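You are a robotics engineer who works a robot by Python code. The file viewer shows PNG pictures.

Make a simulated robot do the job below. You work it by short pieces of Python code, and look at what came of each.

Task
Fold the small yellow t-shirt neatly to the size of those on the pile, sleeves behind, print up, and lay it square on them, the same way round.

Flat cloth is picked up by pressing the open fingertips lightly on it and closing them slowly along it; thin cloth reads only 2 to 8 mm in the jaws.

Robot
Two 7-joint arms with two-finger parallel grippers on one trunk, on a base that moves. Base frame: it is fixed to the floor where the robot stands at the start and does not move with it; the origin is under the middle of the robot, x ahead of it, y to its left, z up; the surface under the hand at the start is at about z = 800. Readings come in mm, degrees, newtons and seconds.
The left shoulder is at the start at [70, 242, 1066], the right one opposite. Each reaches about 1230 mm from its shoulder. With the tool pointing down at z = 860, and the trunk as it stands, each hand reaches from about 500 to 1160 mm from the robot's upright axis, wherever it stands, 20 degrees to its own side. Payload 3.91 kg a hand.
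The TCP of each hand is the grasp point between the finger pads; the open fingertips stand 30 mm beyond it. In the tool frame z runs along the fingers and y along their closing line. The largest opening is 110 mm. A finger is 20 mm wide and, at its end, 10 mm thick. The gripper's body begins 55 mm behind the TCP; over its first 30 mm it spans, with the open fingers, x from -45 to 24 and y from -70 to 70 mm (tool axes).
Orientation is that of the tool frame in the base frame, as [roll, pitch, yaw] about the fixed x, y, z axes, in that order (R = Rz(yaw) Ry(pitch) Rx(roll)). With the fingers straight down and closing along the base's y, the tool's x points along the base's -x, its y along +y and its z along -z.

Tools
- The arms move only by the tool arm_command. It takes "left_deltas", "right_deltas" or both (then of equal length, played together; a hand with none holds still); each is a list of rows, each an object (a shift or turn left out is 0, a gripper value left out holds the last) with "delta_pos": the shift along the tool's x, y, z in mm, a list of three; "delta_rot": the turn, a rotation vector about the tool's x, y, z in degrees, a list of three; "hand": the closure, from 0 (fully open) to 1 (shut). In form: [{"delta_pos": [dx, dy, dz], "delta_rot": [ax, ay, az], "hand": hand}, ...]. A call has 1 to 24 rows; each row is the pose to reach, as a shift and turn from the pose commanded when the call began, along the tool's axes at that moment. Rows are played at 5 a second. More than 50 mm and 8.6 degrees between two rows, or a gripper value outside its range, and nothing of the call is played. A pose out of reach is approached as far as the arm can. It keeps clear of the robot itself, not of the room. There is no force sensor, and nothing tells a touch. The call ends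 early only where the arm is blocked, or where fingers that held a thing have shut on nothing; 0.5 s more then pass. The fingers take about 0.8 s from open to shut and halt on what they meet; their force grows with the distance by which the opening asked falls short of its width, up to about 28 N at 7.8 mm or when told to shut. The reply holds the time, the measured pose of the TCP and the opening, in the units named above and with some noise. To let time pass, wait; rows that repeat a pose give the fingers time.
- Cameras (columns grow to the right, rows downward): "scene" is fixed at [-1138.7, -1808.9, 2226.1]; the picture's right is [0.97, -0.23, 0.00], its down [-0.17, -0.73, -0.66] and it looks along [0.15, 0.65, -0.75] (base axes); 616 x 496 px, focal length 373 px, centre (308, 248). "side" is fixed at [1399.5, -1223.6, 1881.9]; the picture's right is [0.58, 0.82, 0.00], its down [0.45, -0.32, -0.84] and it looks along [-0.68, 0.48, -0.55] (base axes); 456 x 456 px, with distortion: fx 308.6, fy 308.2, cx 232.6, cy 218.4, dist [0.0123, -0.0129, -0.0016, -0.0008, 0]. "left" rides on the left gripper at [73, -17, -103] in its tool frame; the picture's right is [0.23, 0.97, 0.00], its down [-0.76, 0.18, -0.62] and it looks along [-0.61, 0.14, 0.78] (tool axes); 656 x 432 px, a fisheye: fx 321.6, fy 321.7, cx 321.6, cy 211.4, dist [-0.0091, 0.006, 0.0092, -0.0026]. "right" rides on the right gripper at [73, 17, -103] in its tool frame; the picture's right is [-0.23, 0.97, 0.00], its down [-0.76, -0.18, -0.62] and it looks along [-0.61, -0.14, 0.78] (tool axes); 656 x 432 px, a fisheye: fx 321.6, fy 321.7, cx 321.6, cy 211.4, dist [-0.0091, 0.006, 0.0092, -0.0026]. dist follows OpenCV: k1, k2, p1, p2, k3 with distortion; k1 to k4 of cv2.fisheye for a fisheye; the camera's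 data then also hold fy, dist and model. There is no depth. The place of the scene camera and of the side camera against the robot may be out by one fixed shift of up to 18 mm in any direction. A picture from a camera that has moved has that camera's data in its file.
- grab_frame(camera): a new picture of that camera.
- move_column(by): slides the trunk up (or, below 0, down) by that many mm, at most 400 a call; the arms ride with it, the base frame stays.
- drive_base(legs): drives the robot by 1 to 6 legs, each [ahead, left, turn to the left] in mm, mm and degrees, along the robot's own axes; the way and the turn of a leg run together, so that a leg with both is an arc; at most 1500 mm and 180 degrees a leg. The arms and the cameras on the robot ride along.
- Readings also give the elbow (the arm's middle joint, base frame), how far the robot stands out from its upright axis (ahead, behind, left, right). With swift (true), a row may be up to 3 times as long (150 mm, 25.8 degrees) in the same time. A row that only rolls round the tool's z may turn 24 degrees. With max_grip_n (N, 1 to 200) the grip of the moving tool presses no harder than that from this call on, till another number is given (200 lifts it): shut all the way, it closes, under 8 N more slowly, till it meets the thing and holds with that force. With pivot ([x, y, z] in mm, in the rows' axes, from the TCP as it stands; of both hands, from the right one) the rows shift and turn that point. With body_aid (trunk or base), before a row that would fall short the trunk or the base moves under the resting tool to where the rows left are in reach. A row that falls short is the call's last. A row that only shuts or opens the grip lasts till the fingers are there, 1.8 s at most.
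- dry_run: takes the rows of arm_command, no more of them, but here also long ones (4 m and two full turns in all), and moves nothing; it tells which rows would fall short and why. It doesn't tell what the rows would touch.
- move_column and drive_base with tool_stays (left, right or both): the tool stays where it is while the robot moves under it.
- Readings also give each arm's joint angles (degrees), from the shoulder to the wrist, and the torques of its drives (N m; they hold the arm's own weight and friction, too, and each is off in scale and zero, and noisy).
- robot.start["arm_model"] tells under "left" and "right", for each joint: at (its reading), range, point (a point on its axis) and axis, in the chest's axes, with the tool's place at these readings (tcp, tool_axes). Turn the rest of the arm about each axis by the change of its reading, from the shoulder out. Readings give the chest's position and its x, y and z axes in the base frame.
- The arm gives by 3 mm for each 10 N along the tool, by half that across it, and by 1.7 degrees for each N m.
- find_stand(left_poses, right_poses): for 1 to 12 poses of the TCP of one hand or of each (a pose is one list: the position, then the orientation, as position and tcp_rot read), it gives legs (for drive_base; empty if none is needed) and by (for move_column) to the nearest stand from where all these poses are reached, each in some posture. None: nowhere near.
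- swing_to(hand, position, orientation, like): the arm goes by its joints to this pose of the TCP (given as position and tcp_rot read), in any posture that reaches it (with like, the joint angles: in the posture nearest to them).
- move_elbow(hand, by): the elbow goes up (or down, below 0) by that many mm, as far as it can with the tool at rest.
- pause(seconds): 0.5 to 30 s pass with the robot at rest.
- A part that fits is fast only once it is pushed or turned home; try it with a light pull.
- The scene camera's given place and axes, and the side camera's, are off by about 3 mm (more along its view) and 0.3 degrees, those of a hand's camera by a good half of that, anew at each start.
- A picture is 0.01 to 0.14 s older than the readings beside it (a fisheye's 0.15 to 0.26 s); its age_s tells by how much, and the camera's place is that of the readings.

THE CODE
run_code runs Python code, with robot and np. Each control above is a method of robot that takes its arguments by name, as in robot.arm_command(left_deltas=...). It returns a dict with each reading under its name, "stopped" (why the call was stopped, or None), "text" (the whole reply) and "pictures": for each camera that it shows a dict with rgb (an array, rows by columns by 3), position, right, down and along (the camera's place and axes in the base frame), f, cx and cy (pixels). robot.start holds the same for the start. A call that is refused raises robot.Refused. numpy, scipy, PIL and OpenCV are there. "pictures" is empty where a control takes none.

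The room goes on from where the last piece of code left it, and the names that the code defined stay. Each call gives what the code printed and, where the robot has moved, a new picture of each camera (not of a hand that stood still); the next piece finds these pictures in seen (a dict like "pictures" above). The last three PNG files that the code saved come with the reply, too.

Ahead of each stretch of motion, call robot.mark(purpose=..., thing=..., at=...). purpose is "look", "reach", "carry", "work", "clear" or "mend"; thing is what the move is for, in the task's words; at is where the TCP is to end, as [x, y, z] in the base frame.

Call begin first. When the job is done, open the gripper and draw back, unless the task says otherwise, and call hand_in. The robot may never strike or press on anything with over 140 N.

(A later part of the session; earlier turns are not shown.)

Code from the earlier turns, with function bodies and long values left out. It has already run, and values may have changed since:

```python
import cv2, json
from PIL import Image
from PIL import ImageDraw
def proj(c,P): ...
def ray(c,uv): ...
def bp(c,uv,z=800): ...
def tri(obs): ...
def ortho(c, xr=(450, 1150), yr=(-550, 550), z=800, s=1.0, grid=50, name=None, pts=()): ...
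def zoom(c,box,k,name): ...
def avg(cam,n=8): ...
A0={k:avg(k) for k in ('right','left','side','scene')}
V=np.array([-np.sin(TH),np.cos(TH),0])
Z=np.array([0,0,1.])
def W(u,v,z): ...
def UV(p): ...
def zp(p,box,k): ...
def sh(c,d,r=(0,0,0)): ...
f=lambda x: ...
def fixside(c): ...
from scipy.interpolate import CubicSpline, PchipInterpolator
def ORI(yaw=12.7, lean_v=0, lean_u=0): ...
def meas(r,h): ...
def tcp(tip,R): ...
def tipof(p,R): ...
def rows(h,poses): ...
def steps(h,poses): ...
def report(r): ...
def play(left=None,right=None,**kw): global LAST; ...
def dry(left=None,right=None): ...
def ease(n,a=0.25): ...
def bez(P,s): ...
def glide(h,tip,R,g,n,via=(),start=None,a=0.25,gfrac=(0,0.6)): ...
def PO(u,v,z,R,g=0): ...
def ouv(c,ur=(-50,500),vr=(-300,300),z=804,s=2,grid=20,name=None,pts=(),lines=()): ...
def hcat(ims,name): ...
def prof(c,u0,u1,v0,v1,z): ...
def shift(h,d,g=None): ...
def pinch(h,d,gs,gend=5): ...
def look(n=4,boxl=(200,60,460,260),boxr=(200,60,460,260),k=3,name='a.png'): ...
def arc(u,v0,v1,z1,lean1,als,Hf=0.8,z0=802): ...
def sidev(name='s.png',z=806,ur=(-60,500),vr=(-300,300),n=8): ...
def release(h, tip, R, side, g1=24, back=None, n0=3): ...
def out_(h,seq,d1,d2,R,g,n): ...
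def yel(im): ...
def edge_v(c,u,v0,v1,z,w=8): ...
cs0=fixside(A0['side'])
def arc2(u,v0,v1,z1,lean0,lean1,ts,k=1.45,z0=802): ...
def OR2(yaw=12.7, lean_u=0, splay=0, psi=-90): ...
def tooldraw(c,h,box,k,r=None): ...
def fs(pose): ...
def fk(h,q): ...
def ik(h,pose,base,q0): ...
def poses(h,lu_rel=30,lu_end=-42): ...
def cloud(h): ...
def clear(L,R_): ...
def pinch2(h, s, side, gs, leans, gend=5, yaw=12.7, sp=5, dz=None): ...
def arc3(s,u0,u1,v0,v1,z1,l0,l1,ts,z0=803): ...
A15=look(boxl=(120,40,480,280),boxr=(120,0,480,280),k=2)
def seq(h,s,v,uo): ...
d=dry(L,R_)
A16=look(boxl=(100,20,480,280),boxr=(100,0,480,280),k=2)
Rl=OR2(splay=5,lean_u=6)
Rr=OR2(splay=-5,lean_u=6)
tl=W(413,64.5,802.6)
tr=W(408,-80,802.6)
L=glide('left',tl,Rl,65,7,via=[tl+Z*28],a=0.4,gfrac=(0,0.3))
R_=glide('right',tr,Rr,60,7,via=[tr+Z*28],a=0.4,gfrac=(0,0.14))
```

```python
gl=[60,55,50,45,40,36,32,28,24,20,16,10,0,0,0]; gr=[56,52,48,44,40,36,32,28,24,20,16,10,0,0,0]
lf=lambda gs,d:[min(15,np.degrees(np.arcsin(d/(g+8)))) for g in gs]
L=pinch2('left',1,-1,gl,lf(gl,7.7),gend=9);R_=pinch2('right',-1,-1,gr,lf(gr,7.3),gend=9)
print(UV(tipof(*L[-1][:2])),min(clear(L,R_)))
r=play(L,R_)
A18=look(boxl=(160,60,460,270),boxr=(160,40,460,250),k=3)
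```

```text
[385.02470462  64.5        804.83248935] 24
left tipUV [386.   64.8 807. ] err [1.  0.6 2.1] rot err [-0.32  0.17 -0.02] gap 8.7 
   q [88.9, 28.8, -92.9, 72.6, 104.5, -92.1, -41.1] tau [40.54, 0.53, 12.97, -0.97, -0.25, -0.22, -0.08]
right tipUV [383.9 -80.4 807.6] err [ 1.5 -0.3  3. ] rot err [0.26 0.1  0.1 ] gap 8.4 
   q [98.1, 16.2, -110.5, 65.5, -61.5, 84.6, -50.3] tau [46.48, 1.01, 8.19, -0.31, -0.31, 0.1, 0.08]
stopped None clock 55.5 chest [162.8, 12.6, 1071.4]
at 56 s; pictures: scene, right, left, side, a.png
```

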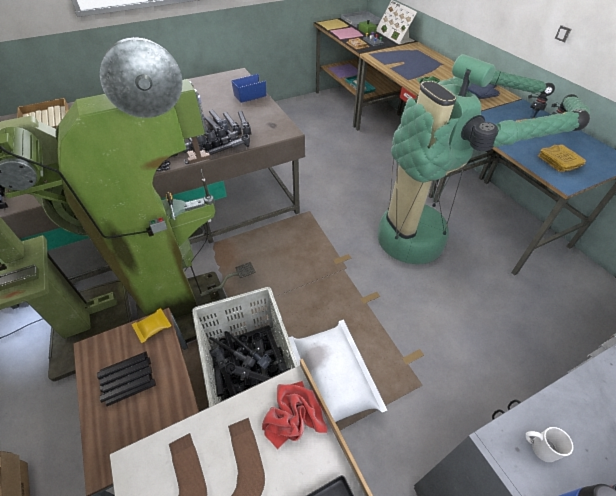

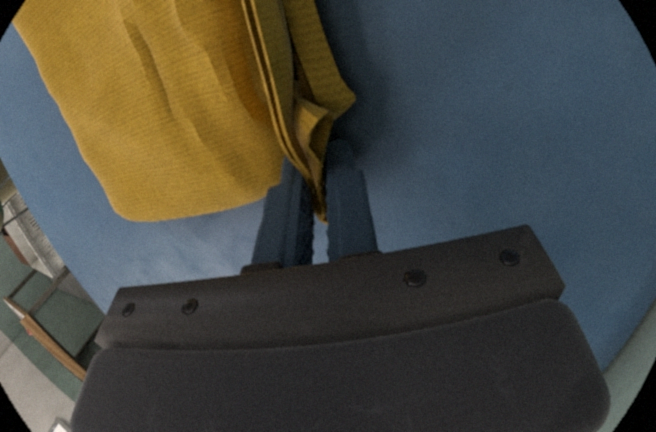

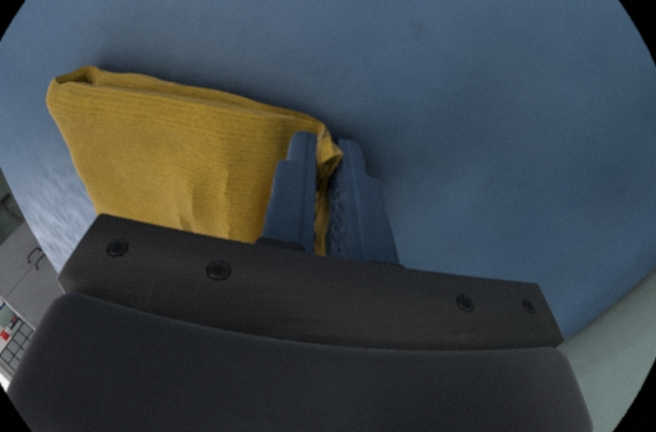

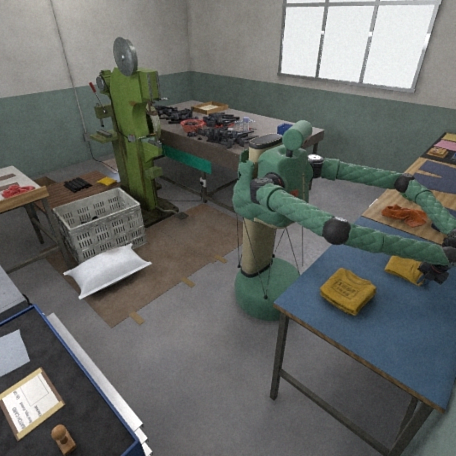

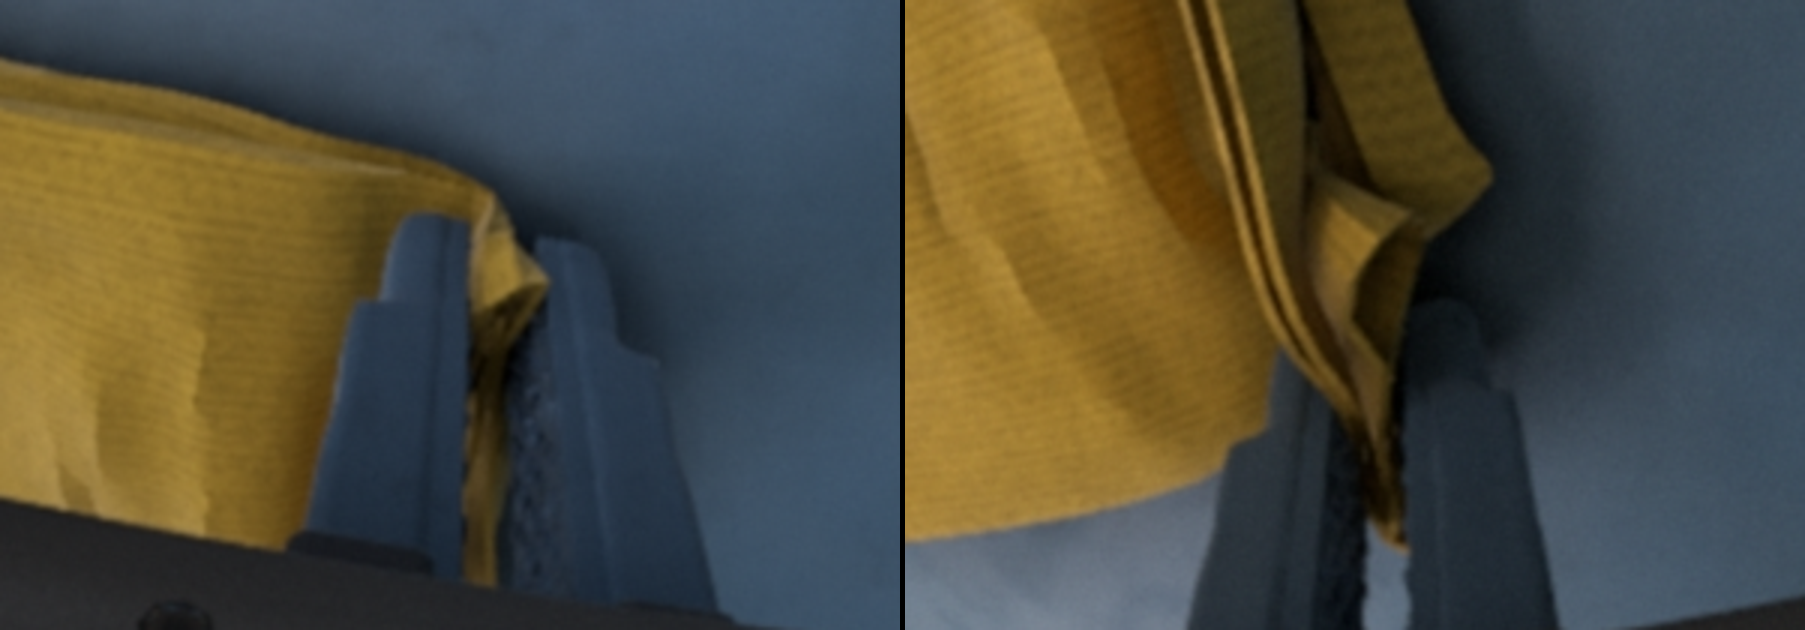

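```python
PH=8.6; Pd=np.array([-np.sin(np.radians(PH)),np.cos(np.radians(PH)),0]); Px=np.array([np.cos(np.radians(PH)),np.sin(np.radians(PH)),0])
PF=W(146,-482,0)
def PP(d,z,x=0): return PF+d*Pd+x*Px+z*Z
HW=72.25
def pair(c,yaw,lean,g=0,du=0):
    a=np.radians(yaw); lv=np.array([-np.sin(a),np.cos(a),0]); lu=np.array([np.cos(a),np.sin(a),0]); o=[]
    for s in(1,-1):
        R=OR2(yaw,lean,5*s); o.append((tcp(c+s*HW*lv+s*du*lu,R),R,g))
    return o
keys=[(W(384,-7.75,805),12.7,15),(W(360,-8,860),12.7,12),(W(320,-14,940),12.7,5),(W(275,-45,1020),6,0),(W(225,-150,1062),-18,-5),(W(170,-330,1066),-58,-12),(PP(-5,1055),-79,-19),(PP(-26,1030),PH-90,-21)]
KP=np.array([k[0] for k in keys]); sl=np.r_[0,np.cumsum(np.linalg.norm(np.diff(KP,axis=0),axis=1))]
fP=PchipInterpolator(sl,KP); fy=PchipInterpolator(sl,[k[1] for k in keys]); fl=PchipInterpolator(sl,[k[2] for k in keys])
CARRY=[pair(fP(s),float(fy(s)),float(fl(s)),du=1) for s in sl[-1]*ease(36,0.15)]
L=[c[0] for c in CARRY];R_=[c[1] for c in CARRY]
print(sl[-1],steps('left',L),steps('right',R_),min(clear(L,R_)))
lay=[pair(PP(d,856+h),PH-90,l) for d,h,l in((-15,157,-22),(13,150,-25),(60,106,-31),(110,60,-37),(163,11,-42),(215,25,-42),(260,90,-30))]
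dry(L[2::3]+[l[0] for l in lay],R_[2::3]+[l[1] for l in lay])
for i,c in enumerate(CARRY[:16]): print(i,UV(tipof(*c[0][:2])).round(0))
```

```text
750.336056809056 (np.float64(30.4), np.float64(5.7)) (np.float64(28.2), np.float64(5.7)) 24
every row is in reach
0 [384.  65. 807.]
1 [382.  65. 813.]
2 [377.  65. 824.]
3 [371.  65. 838.]
4 [362.  64. 857.]
5 [352.  64. 879.]
6 [341.  63. 901.]
7 [330.  61. 923.]
8 [319.  58. 944.]
9 [308.  52. 967.]
10 [298.  45. 989.]
11 [ 290.   35. 1009.]
12 [ 283.   23. 1023.]
13 [ 277.    6. 1035.]
14 [ 272.  -16. 1045.]
15 [ 268.  -41. 1054.]
at 56 s; pictures: scene, side
```

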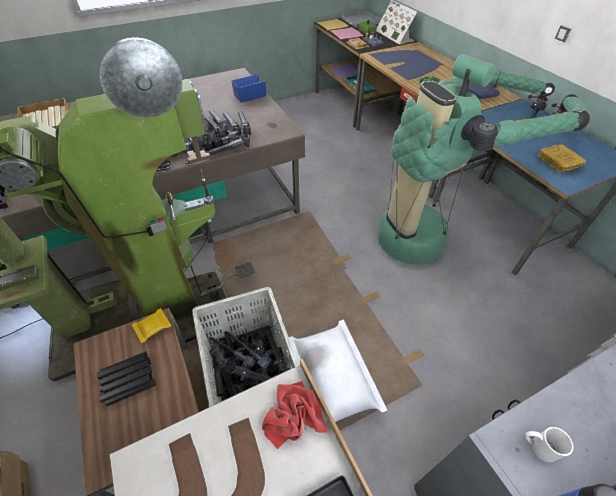

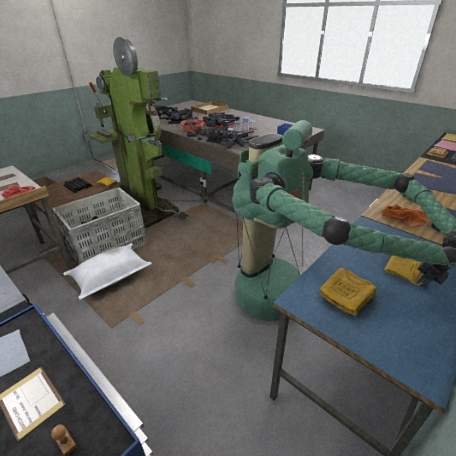

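```python
s1=sl[3]
C1=[pair(fP(s),float(fy(s)),float(fl(s)),du=1) for s in s1*ease(14,0.3)]
robot.mark(purpose='carry',thing='folded yellow t-shirt onto the pile',at=[float(x) for x in lay[4][0][0]])
r=play([c[0] for c in C1],[c[1] for c in C1])
A19=look(boxl=(100,20,500,280),boxr=(100,0,500,280),k=2)
cs=fixside(avg('side',8)); sc=avg('scene',8)
hcat([zoom(cs,(360,180,456,300),8,'t.png'),zoom(sc,(480,50,600,170),8,'t.png')],'b.png')
```

```text
left tipUV [ 284.5   27.4 1018.9] err [-0.   0.8 -1.1] rot err [-0.11  0.09  0.09] gap 8.1 
   q [102.4, 34.6, -88.1, 95.2, 103.2, -93.2, -30.1] tau [39.69, -1.47, 17.19, -3.51, 0.03, -0.13, -0.06]
right tipUV [ 266.5 -117.4 1019.4] err [ 1.1 -0.5 -0.6] rot err [-0.12  0.19 -0.08] gap 7.8 
   q [117.2, 31.4, -108.3, 95.6, -65.4, 80.2, -28.9] tau [43.48, -2.12, 13.0, -4.2, -0.32, 0.01, 0.0]
stopped None clock 59.4 chest [162.7, 12.0, 1070.2]
at 60 s; pictures: scene, right, left, side, a.png, t.png, b.png
```

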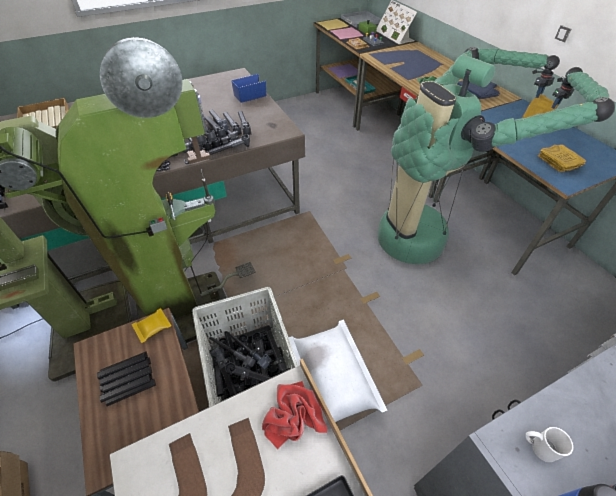

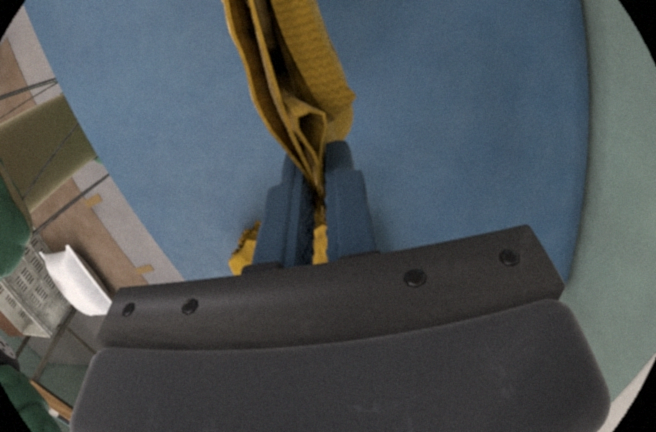

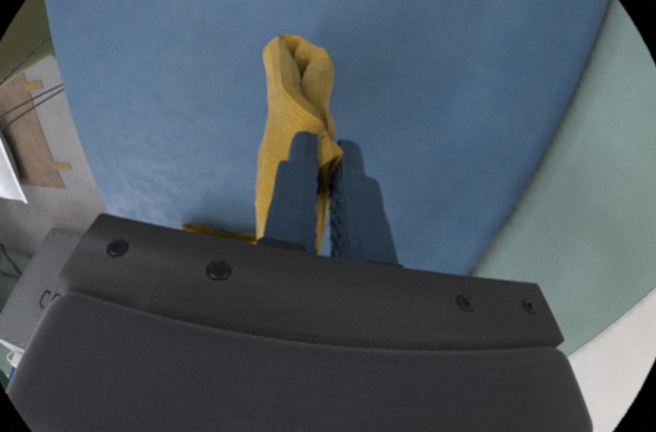

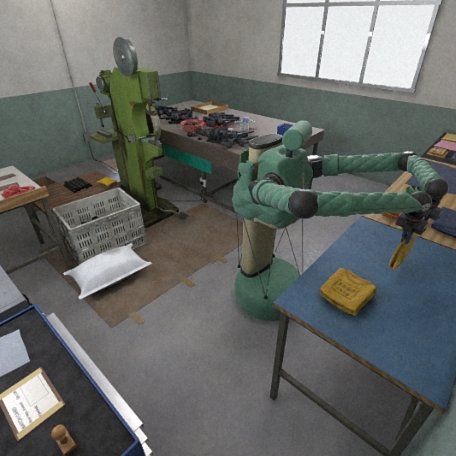

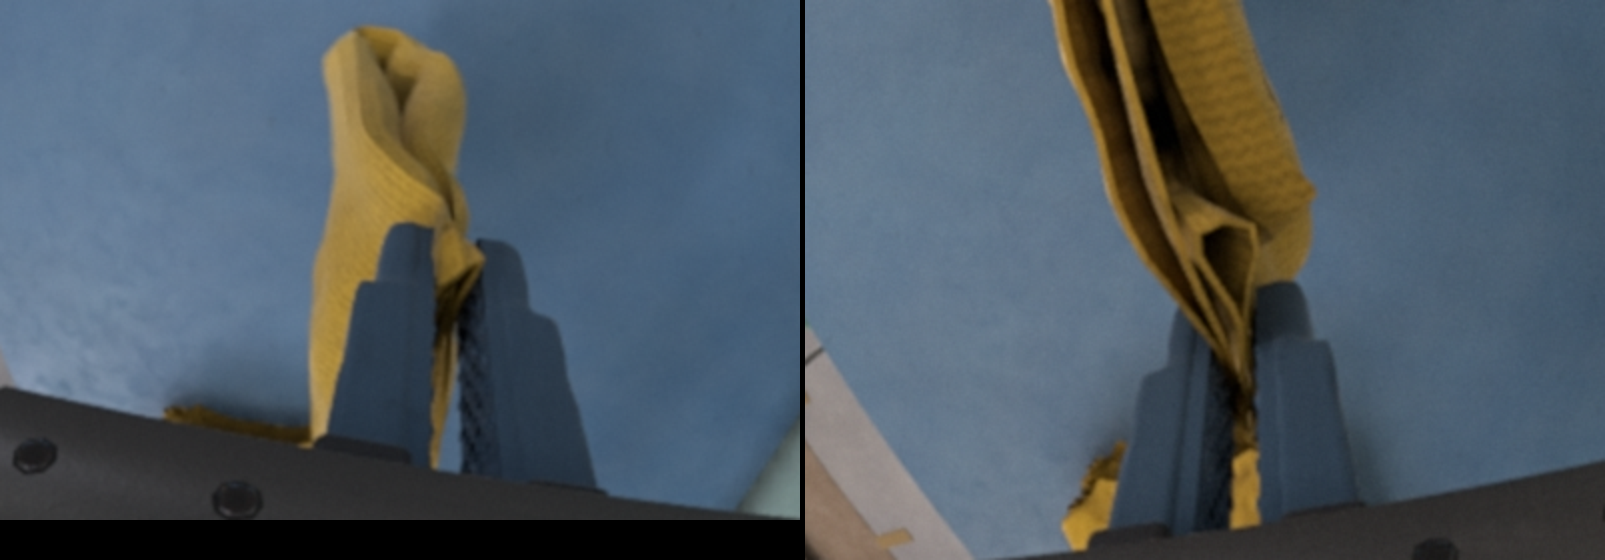

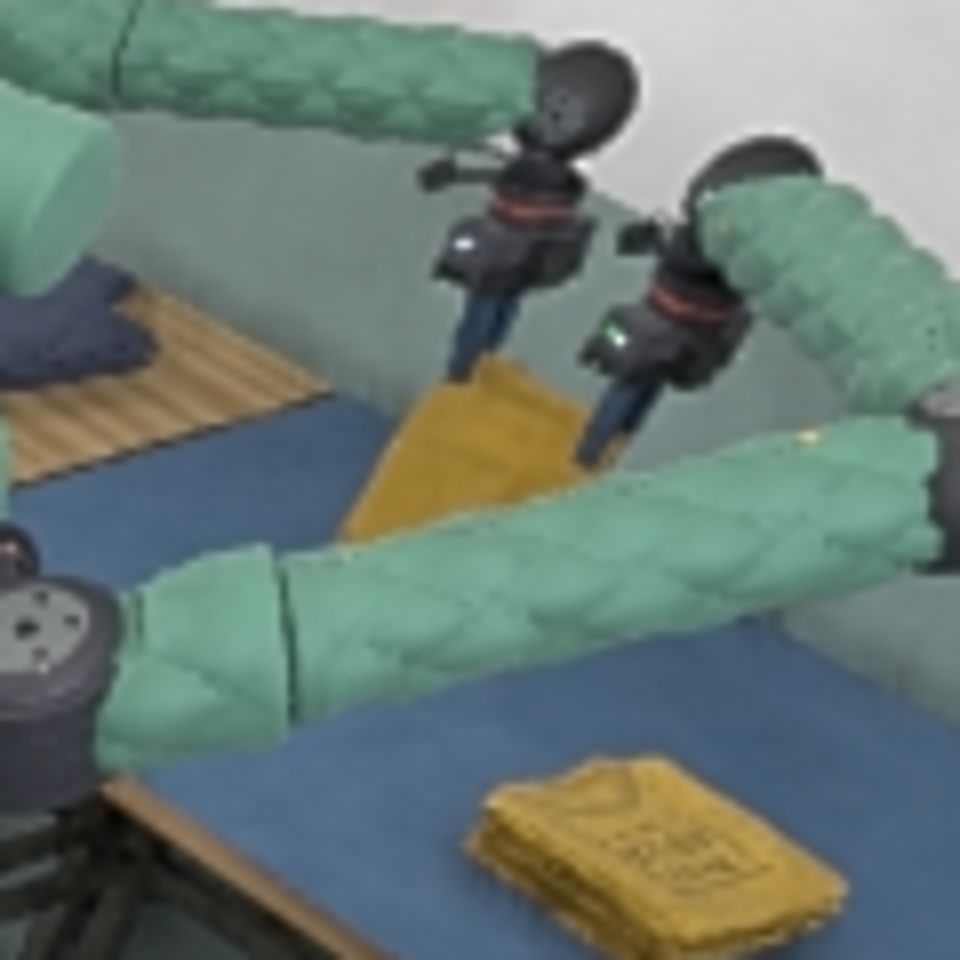

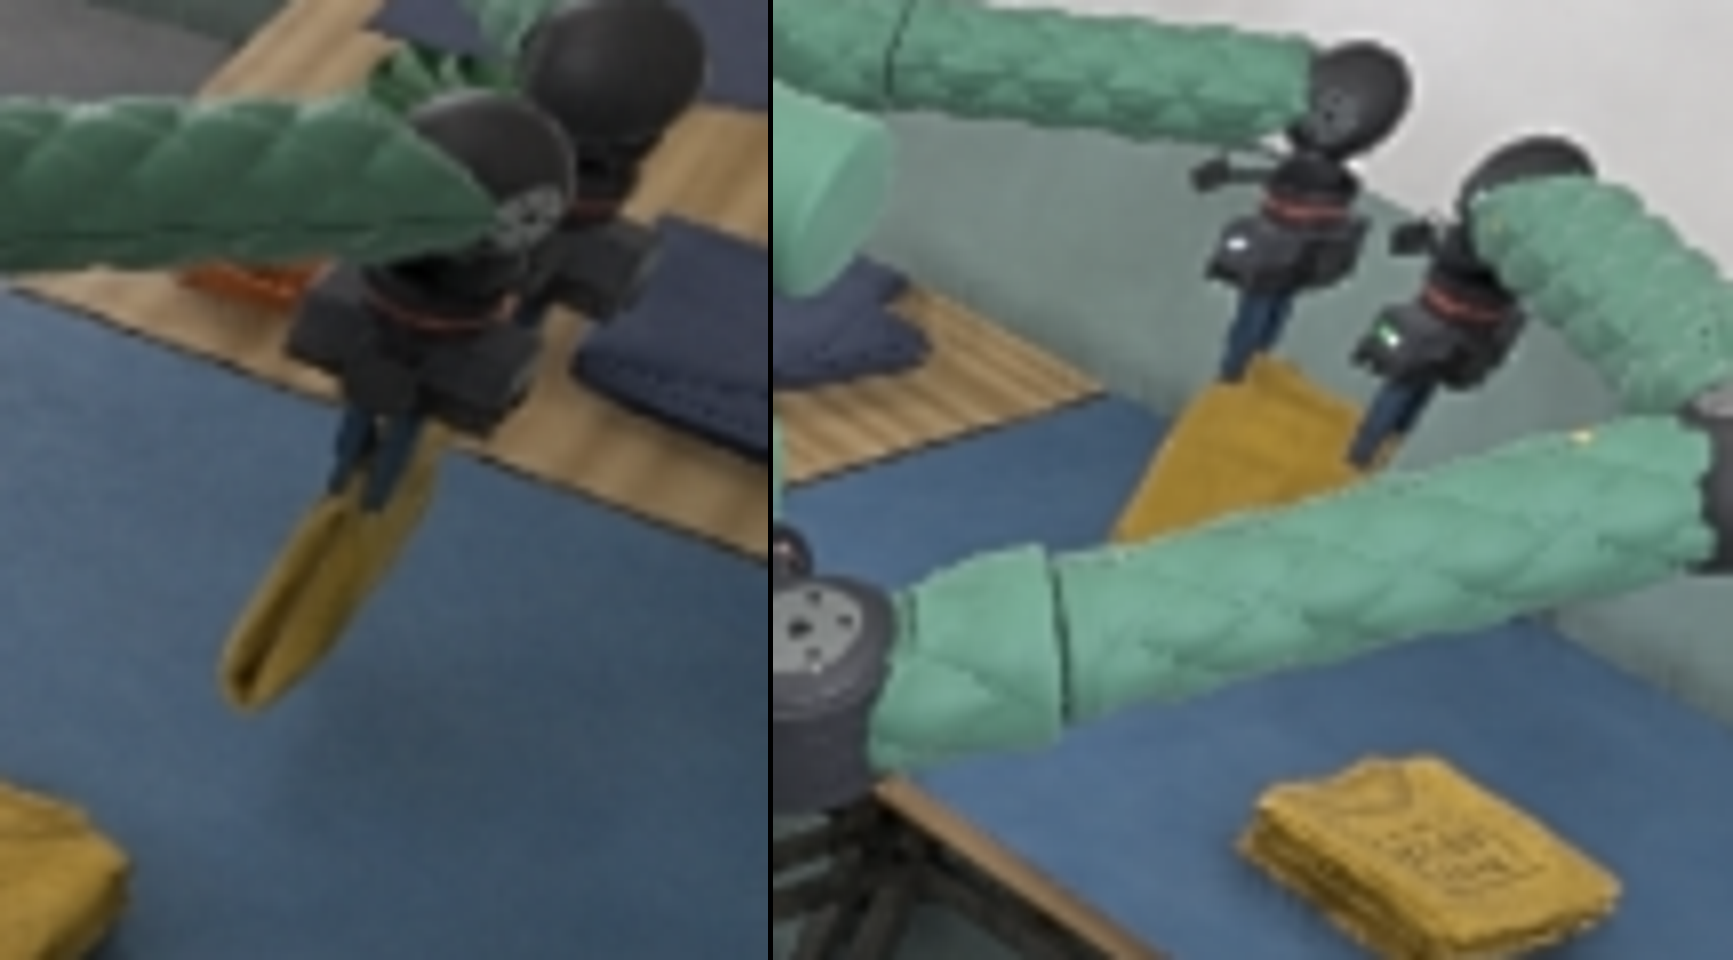

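```python
d=ray(cs,(390.2,268.5)); t=(-135-UV(cs['position'])[1])/(d@V); print('bottom',UV(cs['position']+t*d))
C2=[pair(fP(s),float(fy(s)),float(fl(s)),du=1) for s in s1+(sl[-1]-s1)*ease(24,0.25)]
L=[c[0] for c in C2];R_=[c[1] for c in C2]
print(steps('left',L),steps('right',R_))
for c in C2[::2]: print(UV((tipof(*c[0][:2])+tipof(*c[1][:2]))/2).round(0),end=' ')
zb=UV(cs['position']+t*d)[2]; assert zb>835
r=play(L,R_)
A20=look(boxl=(100,0,500,280),boxr=(100,0,500,280),k=2)
cs=fixside(avg('side',8)); sc=avg('scene',8)
I=zoom(cs,(290,205,410,325),8,'b.png');J=zoom(sc,(510,70,616,190),8,'b.png');hcat([I,J],'b.png')
```

```text
bottom [ 250.79069665 -135.          858.98125093]
(np.float64(34.5), np.float64(6.5)) (np.float64(30.0), np.float64(6.5))
[ 274.  -46. 1021.] [ 266.  -57. 1030.] [ 250.  -88. 1047.] [ 229. -139. 1061.] [ 211. -191. 1064.] [ 193. -244. 1065.] [ 178. -299. 1066.] [ 165. -354. 1066.] [ 155. -413. 1064.] [ 148. -466. 1059.] [ 145. -495. 1049.] [ 144. -507. 1032.] left tipUV [ 217.  -513.4 1029.1] err [ 0.8  0.9 -0.9] rot err [-0.04  0.13  0.1 ] gap 7.6 
   q [97.1, -15.2, -78.3, 52.8, 101.3, -83.6, -111.0] tau [42.24, 2.04, 13.36, -0.66, 0.16, 0.29, -0.21]
right tipUV [  72.9 -501.9 1029.1] err [ 0.8  0.1 -0.9] rot err [-0.04  0.06  0.1 ] gap 7.3 
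   q [141.5, 65.4, -130.2, 120.8, -88.1, 99.1, 44.8] tau [25.09, -24.72, 12.19, -3.2, -0.49, 0.3, 0.12]
stopped None clock 65.9 chest [161.9, 5.4, 1069.5]
at 66 s; pictures: scene, right, left, side, a.png, b.png
```

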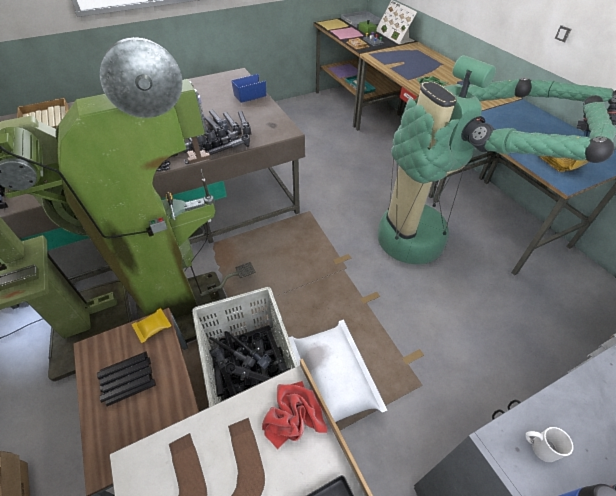

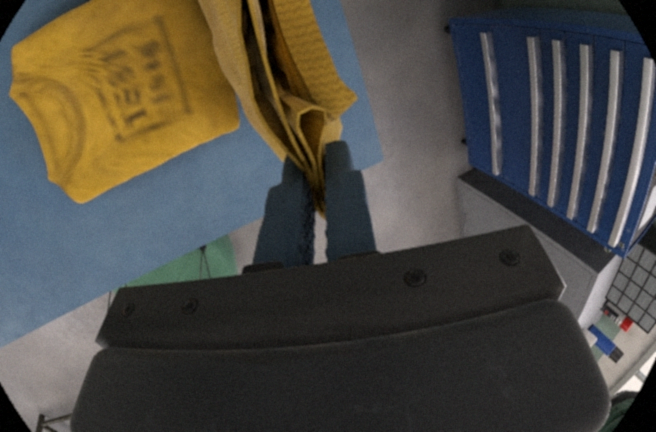

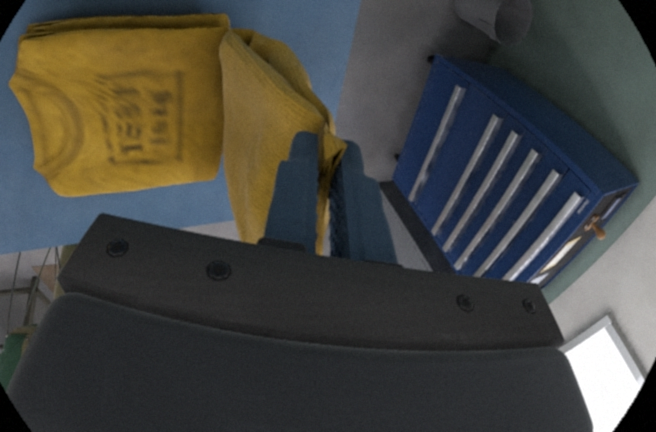

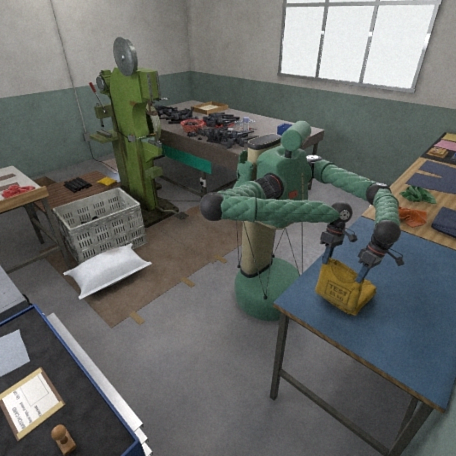

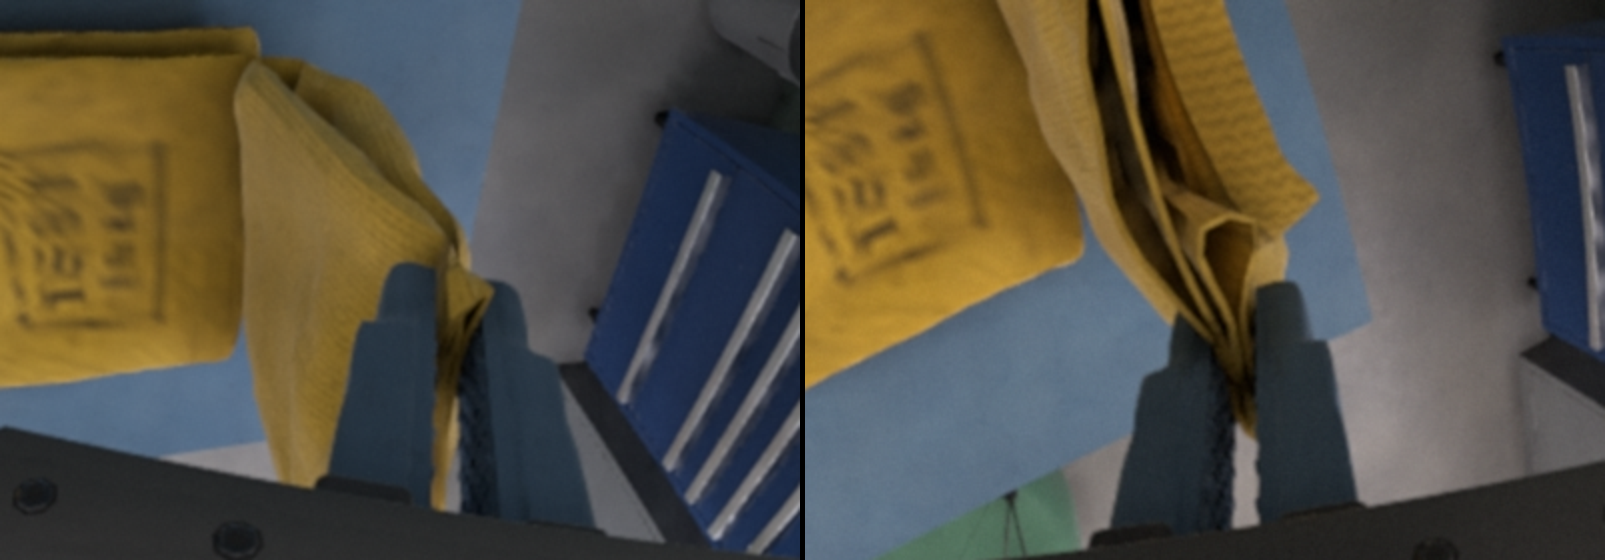

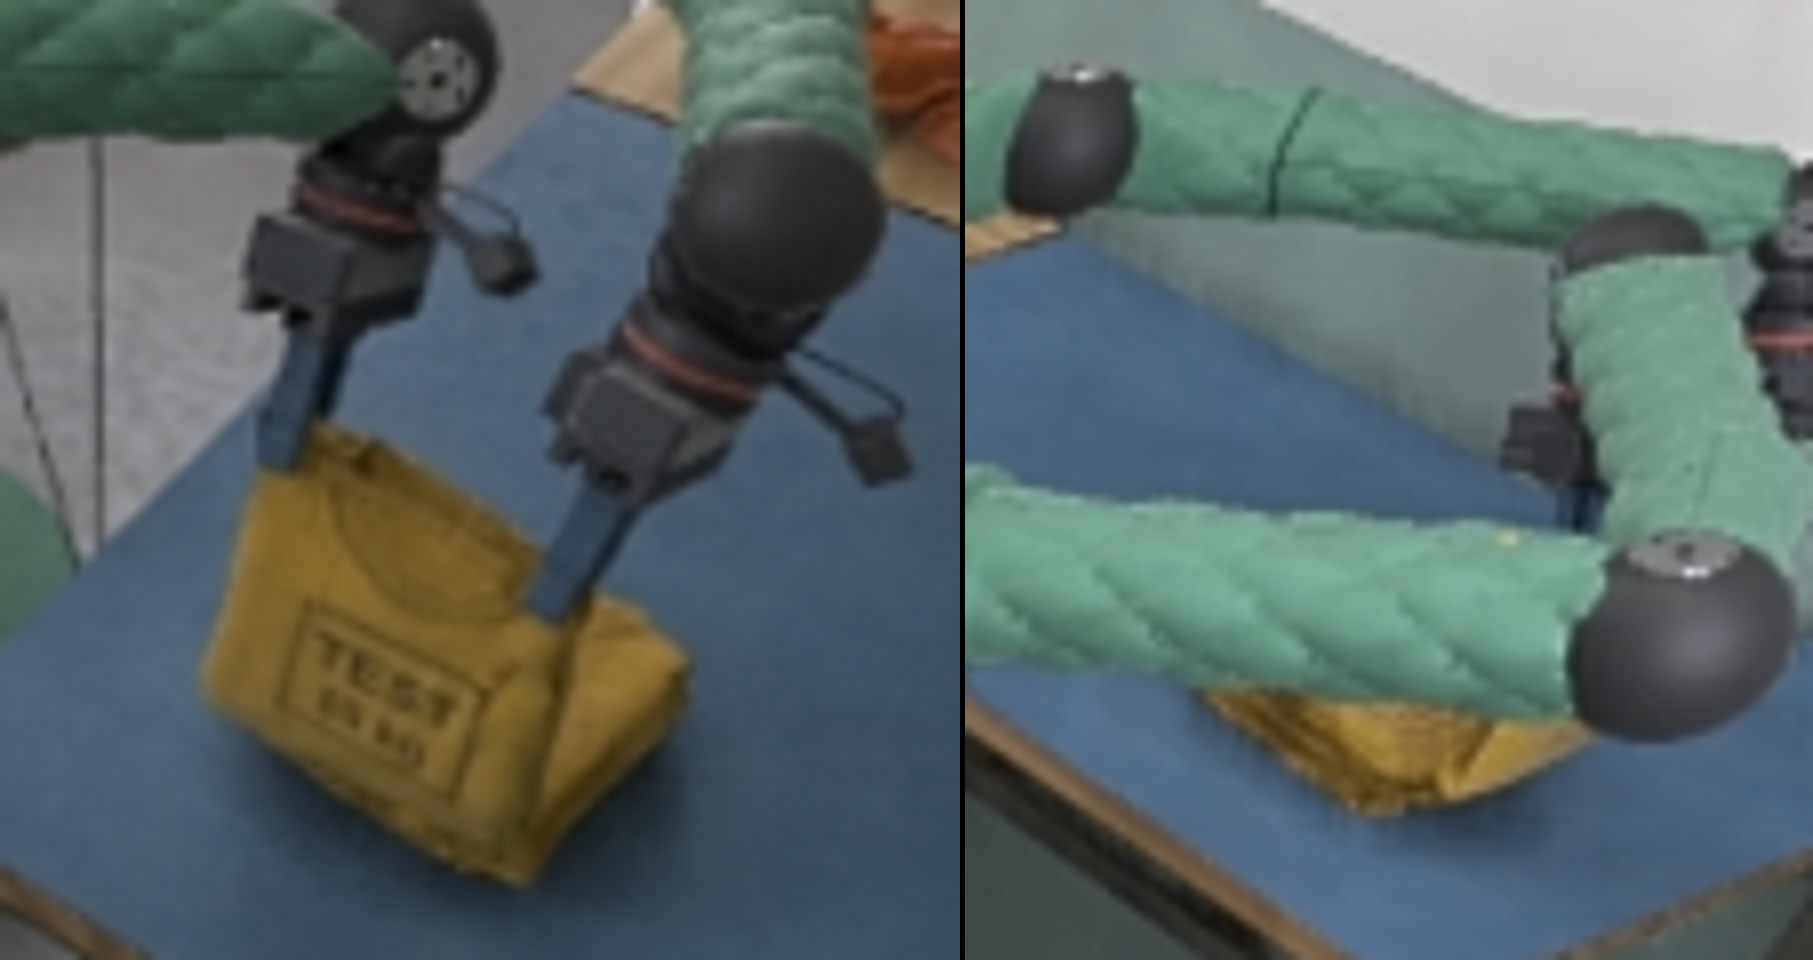

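```python
def opile(c,z,dr=(-50,260),xr=(-120,120),s=3,name=None,lines=()):
    ds=np.arange(dr[1],dr[0],-1/s); xs=np.arange(xr[0],xr[1],1/s)
    A,B=np.meshgrid(ds,xs,indexing='ij'); P=PF+A[...,None]*Pd+B[...,None]*Px+z*Z
    uv=proj(c,P).astype(np.float32)
    I=Image.fromarray(cv2.remap(np.ascontiguousarray(c['rgb']),uv[...,0],uv[...,1],cv2.INTER_CUBIC)); D=ImageDraw.Draw(I,'RGBA')
    for d in range(int(np.ceil(dr[0]/20))*20,dr[1]+1,20): r=(dr[1]-d)*s; D.line([(0,r),(I.width,r)],fill=(255,255,255,40)); D.text((2,r-11),str(d),fill='white')
    for x in range(int(np.ceil(xr[0]/20))*20,xr[1]+1,20): q=(x-xr[0])*s; D.line([(q,0),(q,I.height)],fill=(255,255,255,40)); D.text((q+2,2),str(x),fill='white')
    for l in lines: D.line([((p[0]-xr[0])*s,(dr[1]-p[1])*s) for p in l],fill=(255,0,0,220))
    if name: I.save(name)
    return I
def PC(p): d=np.array(p)-PF; return np.array([d@Px,d@Pd,d[2]]).round(1)
hcat([opile(A20['left'],853),opile(A20['right'],853)],'a.png')
hcat([opile(A0['right'],853),opile(cs0,853)],'b.png')
print(PC(A20['left']['position']),PC(A20['right']['position']),PC(A0['right']['position']),PC(cs['position']))
for n,p in (('near',(205,690)),('far',(530,850))):
    uv=zp(p,(290,205),8); d=ray(cs,uv); t=(-22-PC(cs['position'])[1])/(d@Pd); print(n,PC(cs['position']+t*d))
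```

```text
[ 156.9   34.  1142.6] [ -10.6    8.9 1165.1] [-248.   183.8 1228.1] [ 344.  -963.3 1874.9]
near [-94.1 -22.  852.4]
far [ 92.4 -22.  878.6]
at 66 s; pictures: a.png, b.png
```

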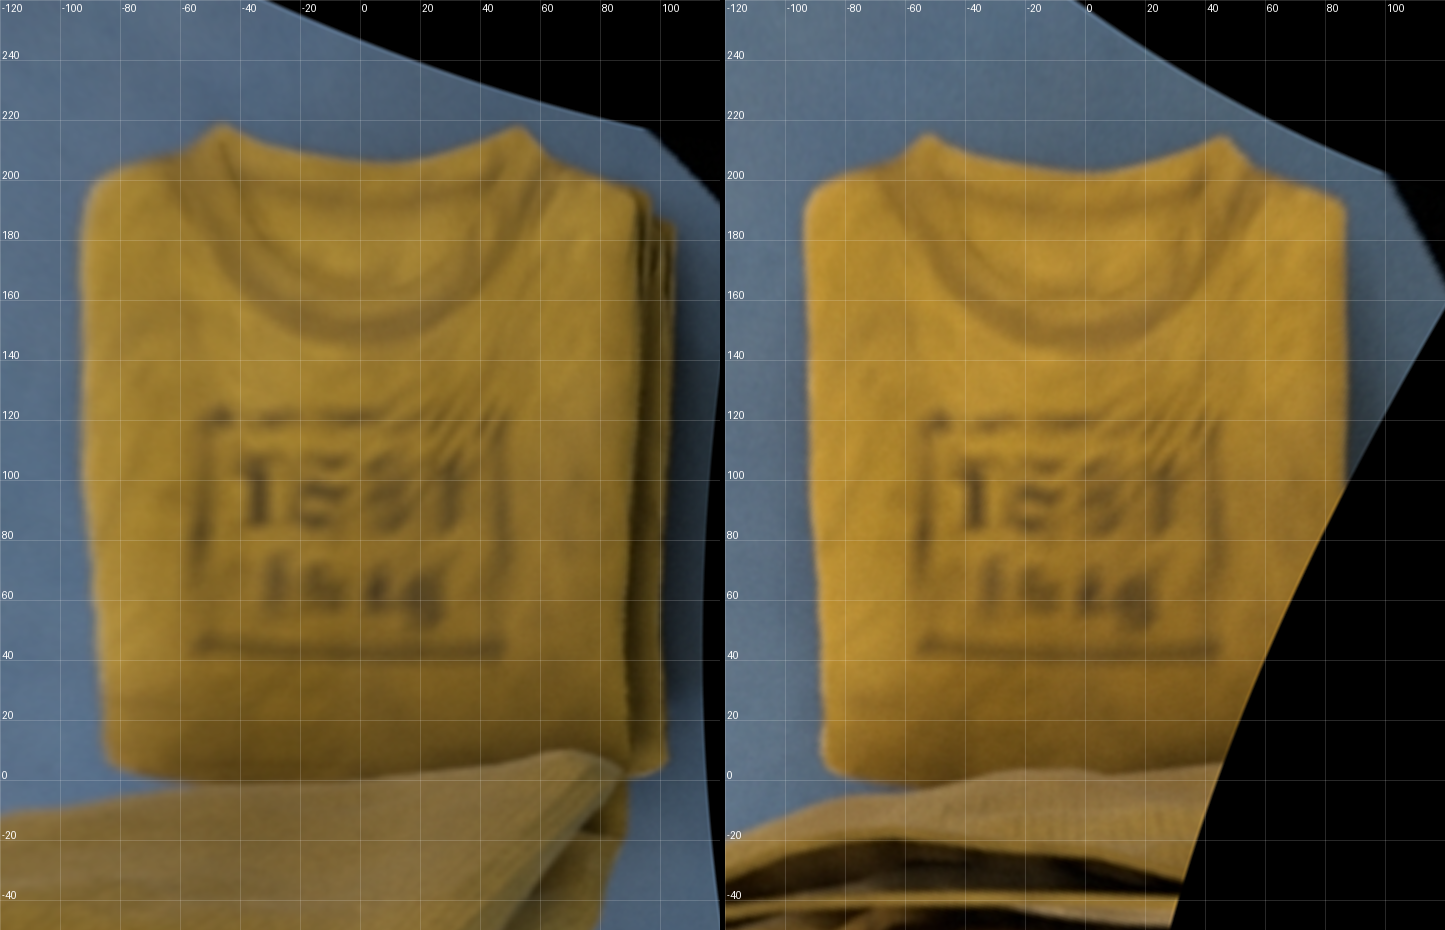

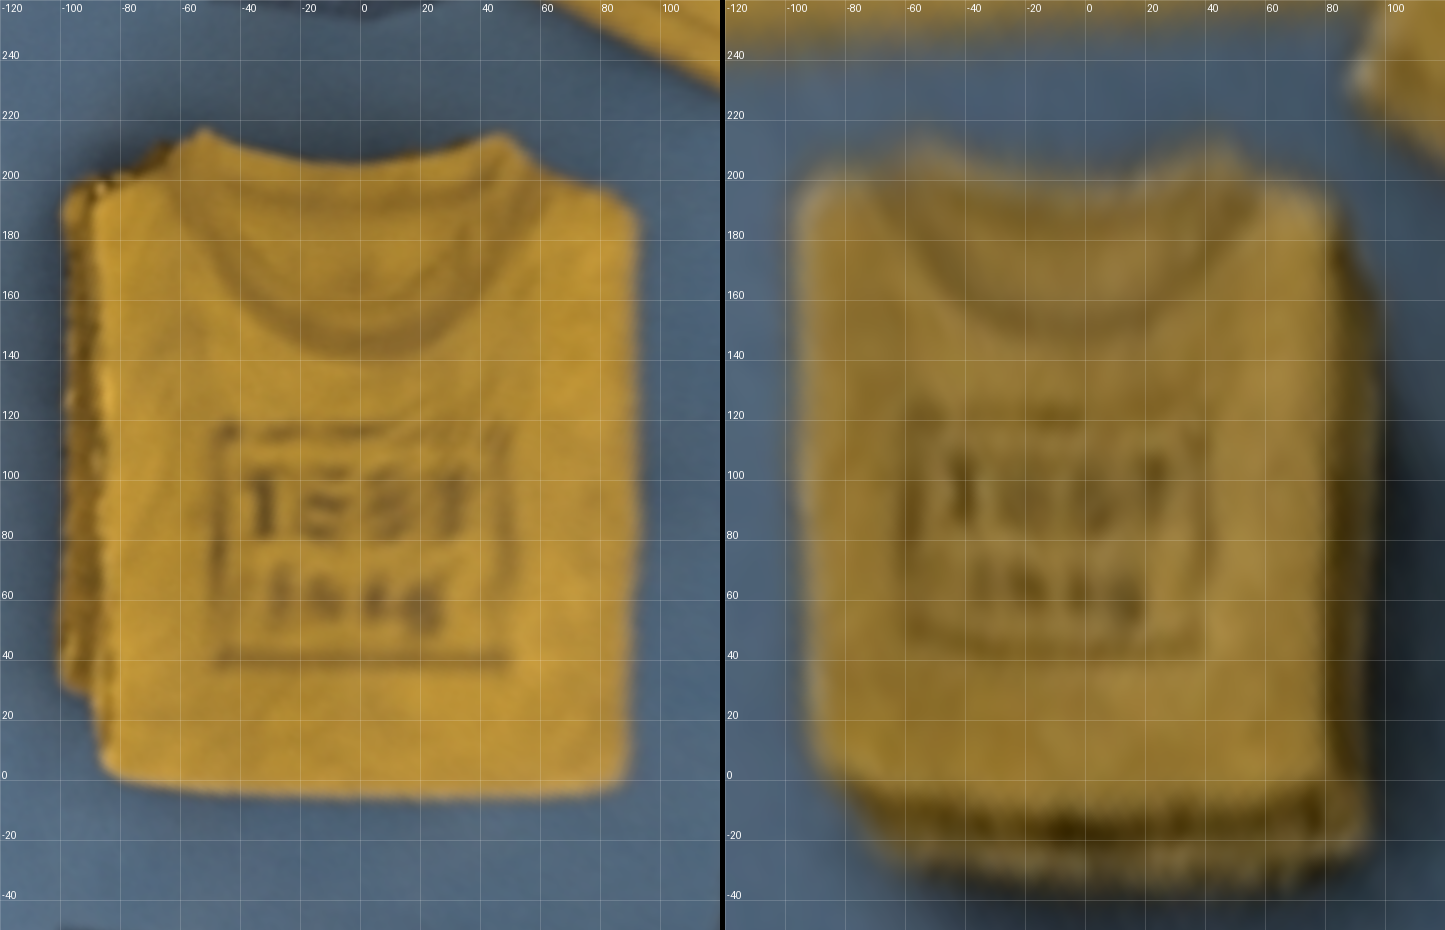

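```python
kk=np.array([(-26,174,-21),(-20,157,-22),(-2,147,-24),(24,133,-27),(66,96,-32),(110,57,-37),(150,24,-42)],float)
s_=np.r_[0,np.cumsum(np.linalg.norm(np.diff(kk[:,:2],axis=0),axis=1))]; f_=PchipInterpolator(s_,kk)
C3=[]
for s in s_[-1]*ease(20,0.2):
    d,h,l=f_(min(s,s_[-1])); C3.append(pair(PP(d,856+h,-1.5),PH-90,l,du=1))
L=[c[0] for c in C3];R_=[c[1] for c in C3]
print(steps('left',L),steps('right',R_)); d=dry(L,R_); assert 'every row' in d['text']
r=play(L,R_)
A21=look(boxl=(180,0,620,280),boxr=(180,0,620,280),k=2)
cs=fixside(avg('side',8)); sc=avg('scene',8)
I=zoom(cs,(300,225,410,325),9,'b.png');J=zoom(sc,(516,100,616,190),9,'b.png');hcat([I,J],'b.png')
hcat([opile(A21['left'],875),opile(A21['right'],875)],'c.png')
print(PC(A21['left']['position']),PC(A21['right']['position']))
```

```text
(np.float64(16.1), np.float64(1.5)) (np.float64(16.1), np.float64(1.5))
every row is in reach
left tipUV [ 227.6 -336.8  879.4] err [-0.   1.6 -0.5] rot err [0.29 0.21 0.23] gap 7.6 
   q [78.5, 12.1, -76.6, 86.4, 96.0, -61.9, -112.2] tau [43.07, -1.85, 17.65, 3.49, 0.19, 0.41, -0.16]
right tipUV [  83.5 -325.5  879.2] err [ 0.2  0.6 -0.7] rot err [ 0.3   0.08 -0.03] gap 7.3 
   q [121.6, 38.6, -129.7, 125.6, -94.9, 101.0, 75.9] tau [36.44, -6.23, 10.13, -0.93, -0.4, 0.47, 0.0]
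stopped None clock 70.5 chest [162.5, 9.4, 1070.4]
[154.4 246.9 964. ] [-12.2 231.2 994.5]
at 71 s; pictures: scene, right, left, side, a.png, b.png, c.png
```

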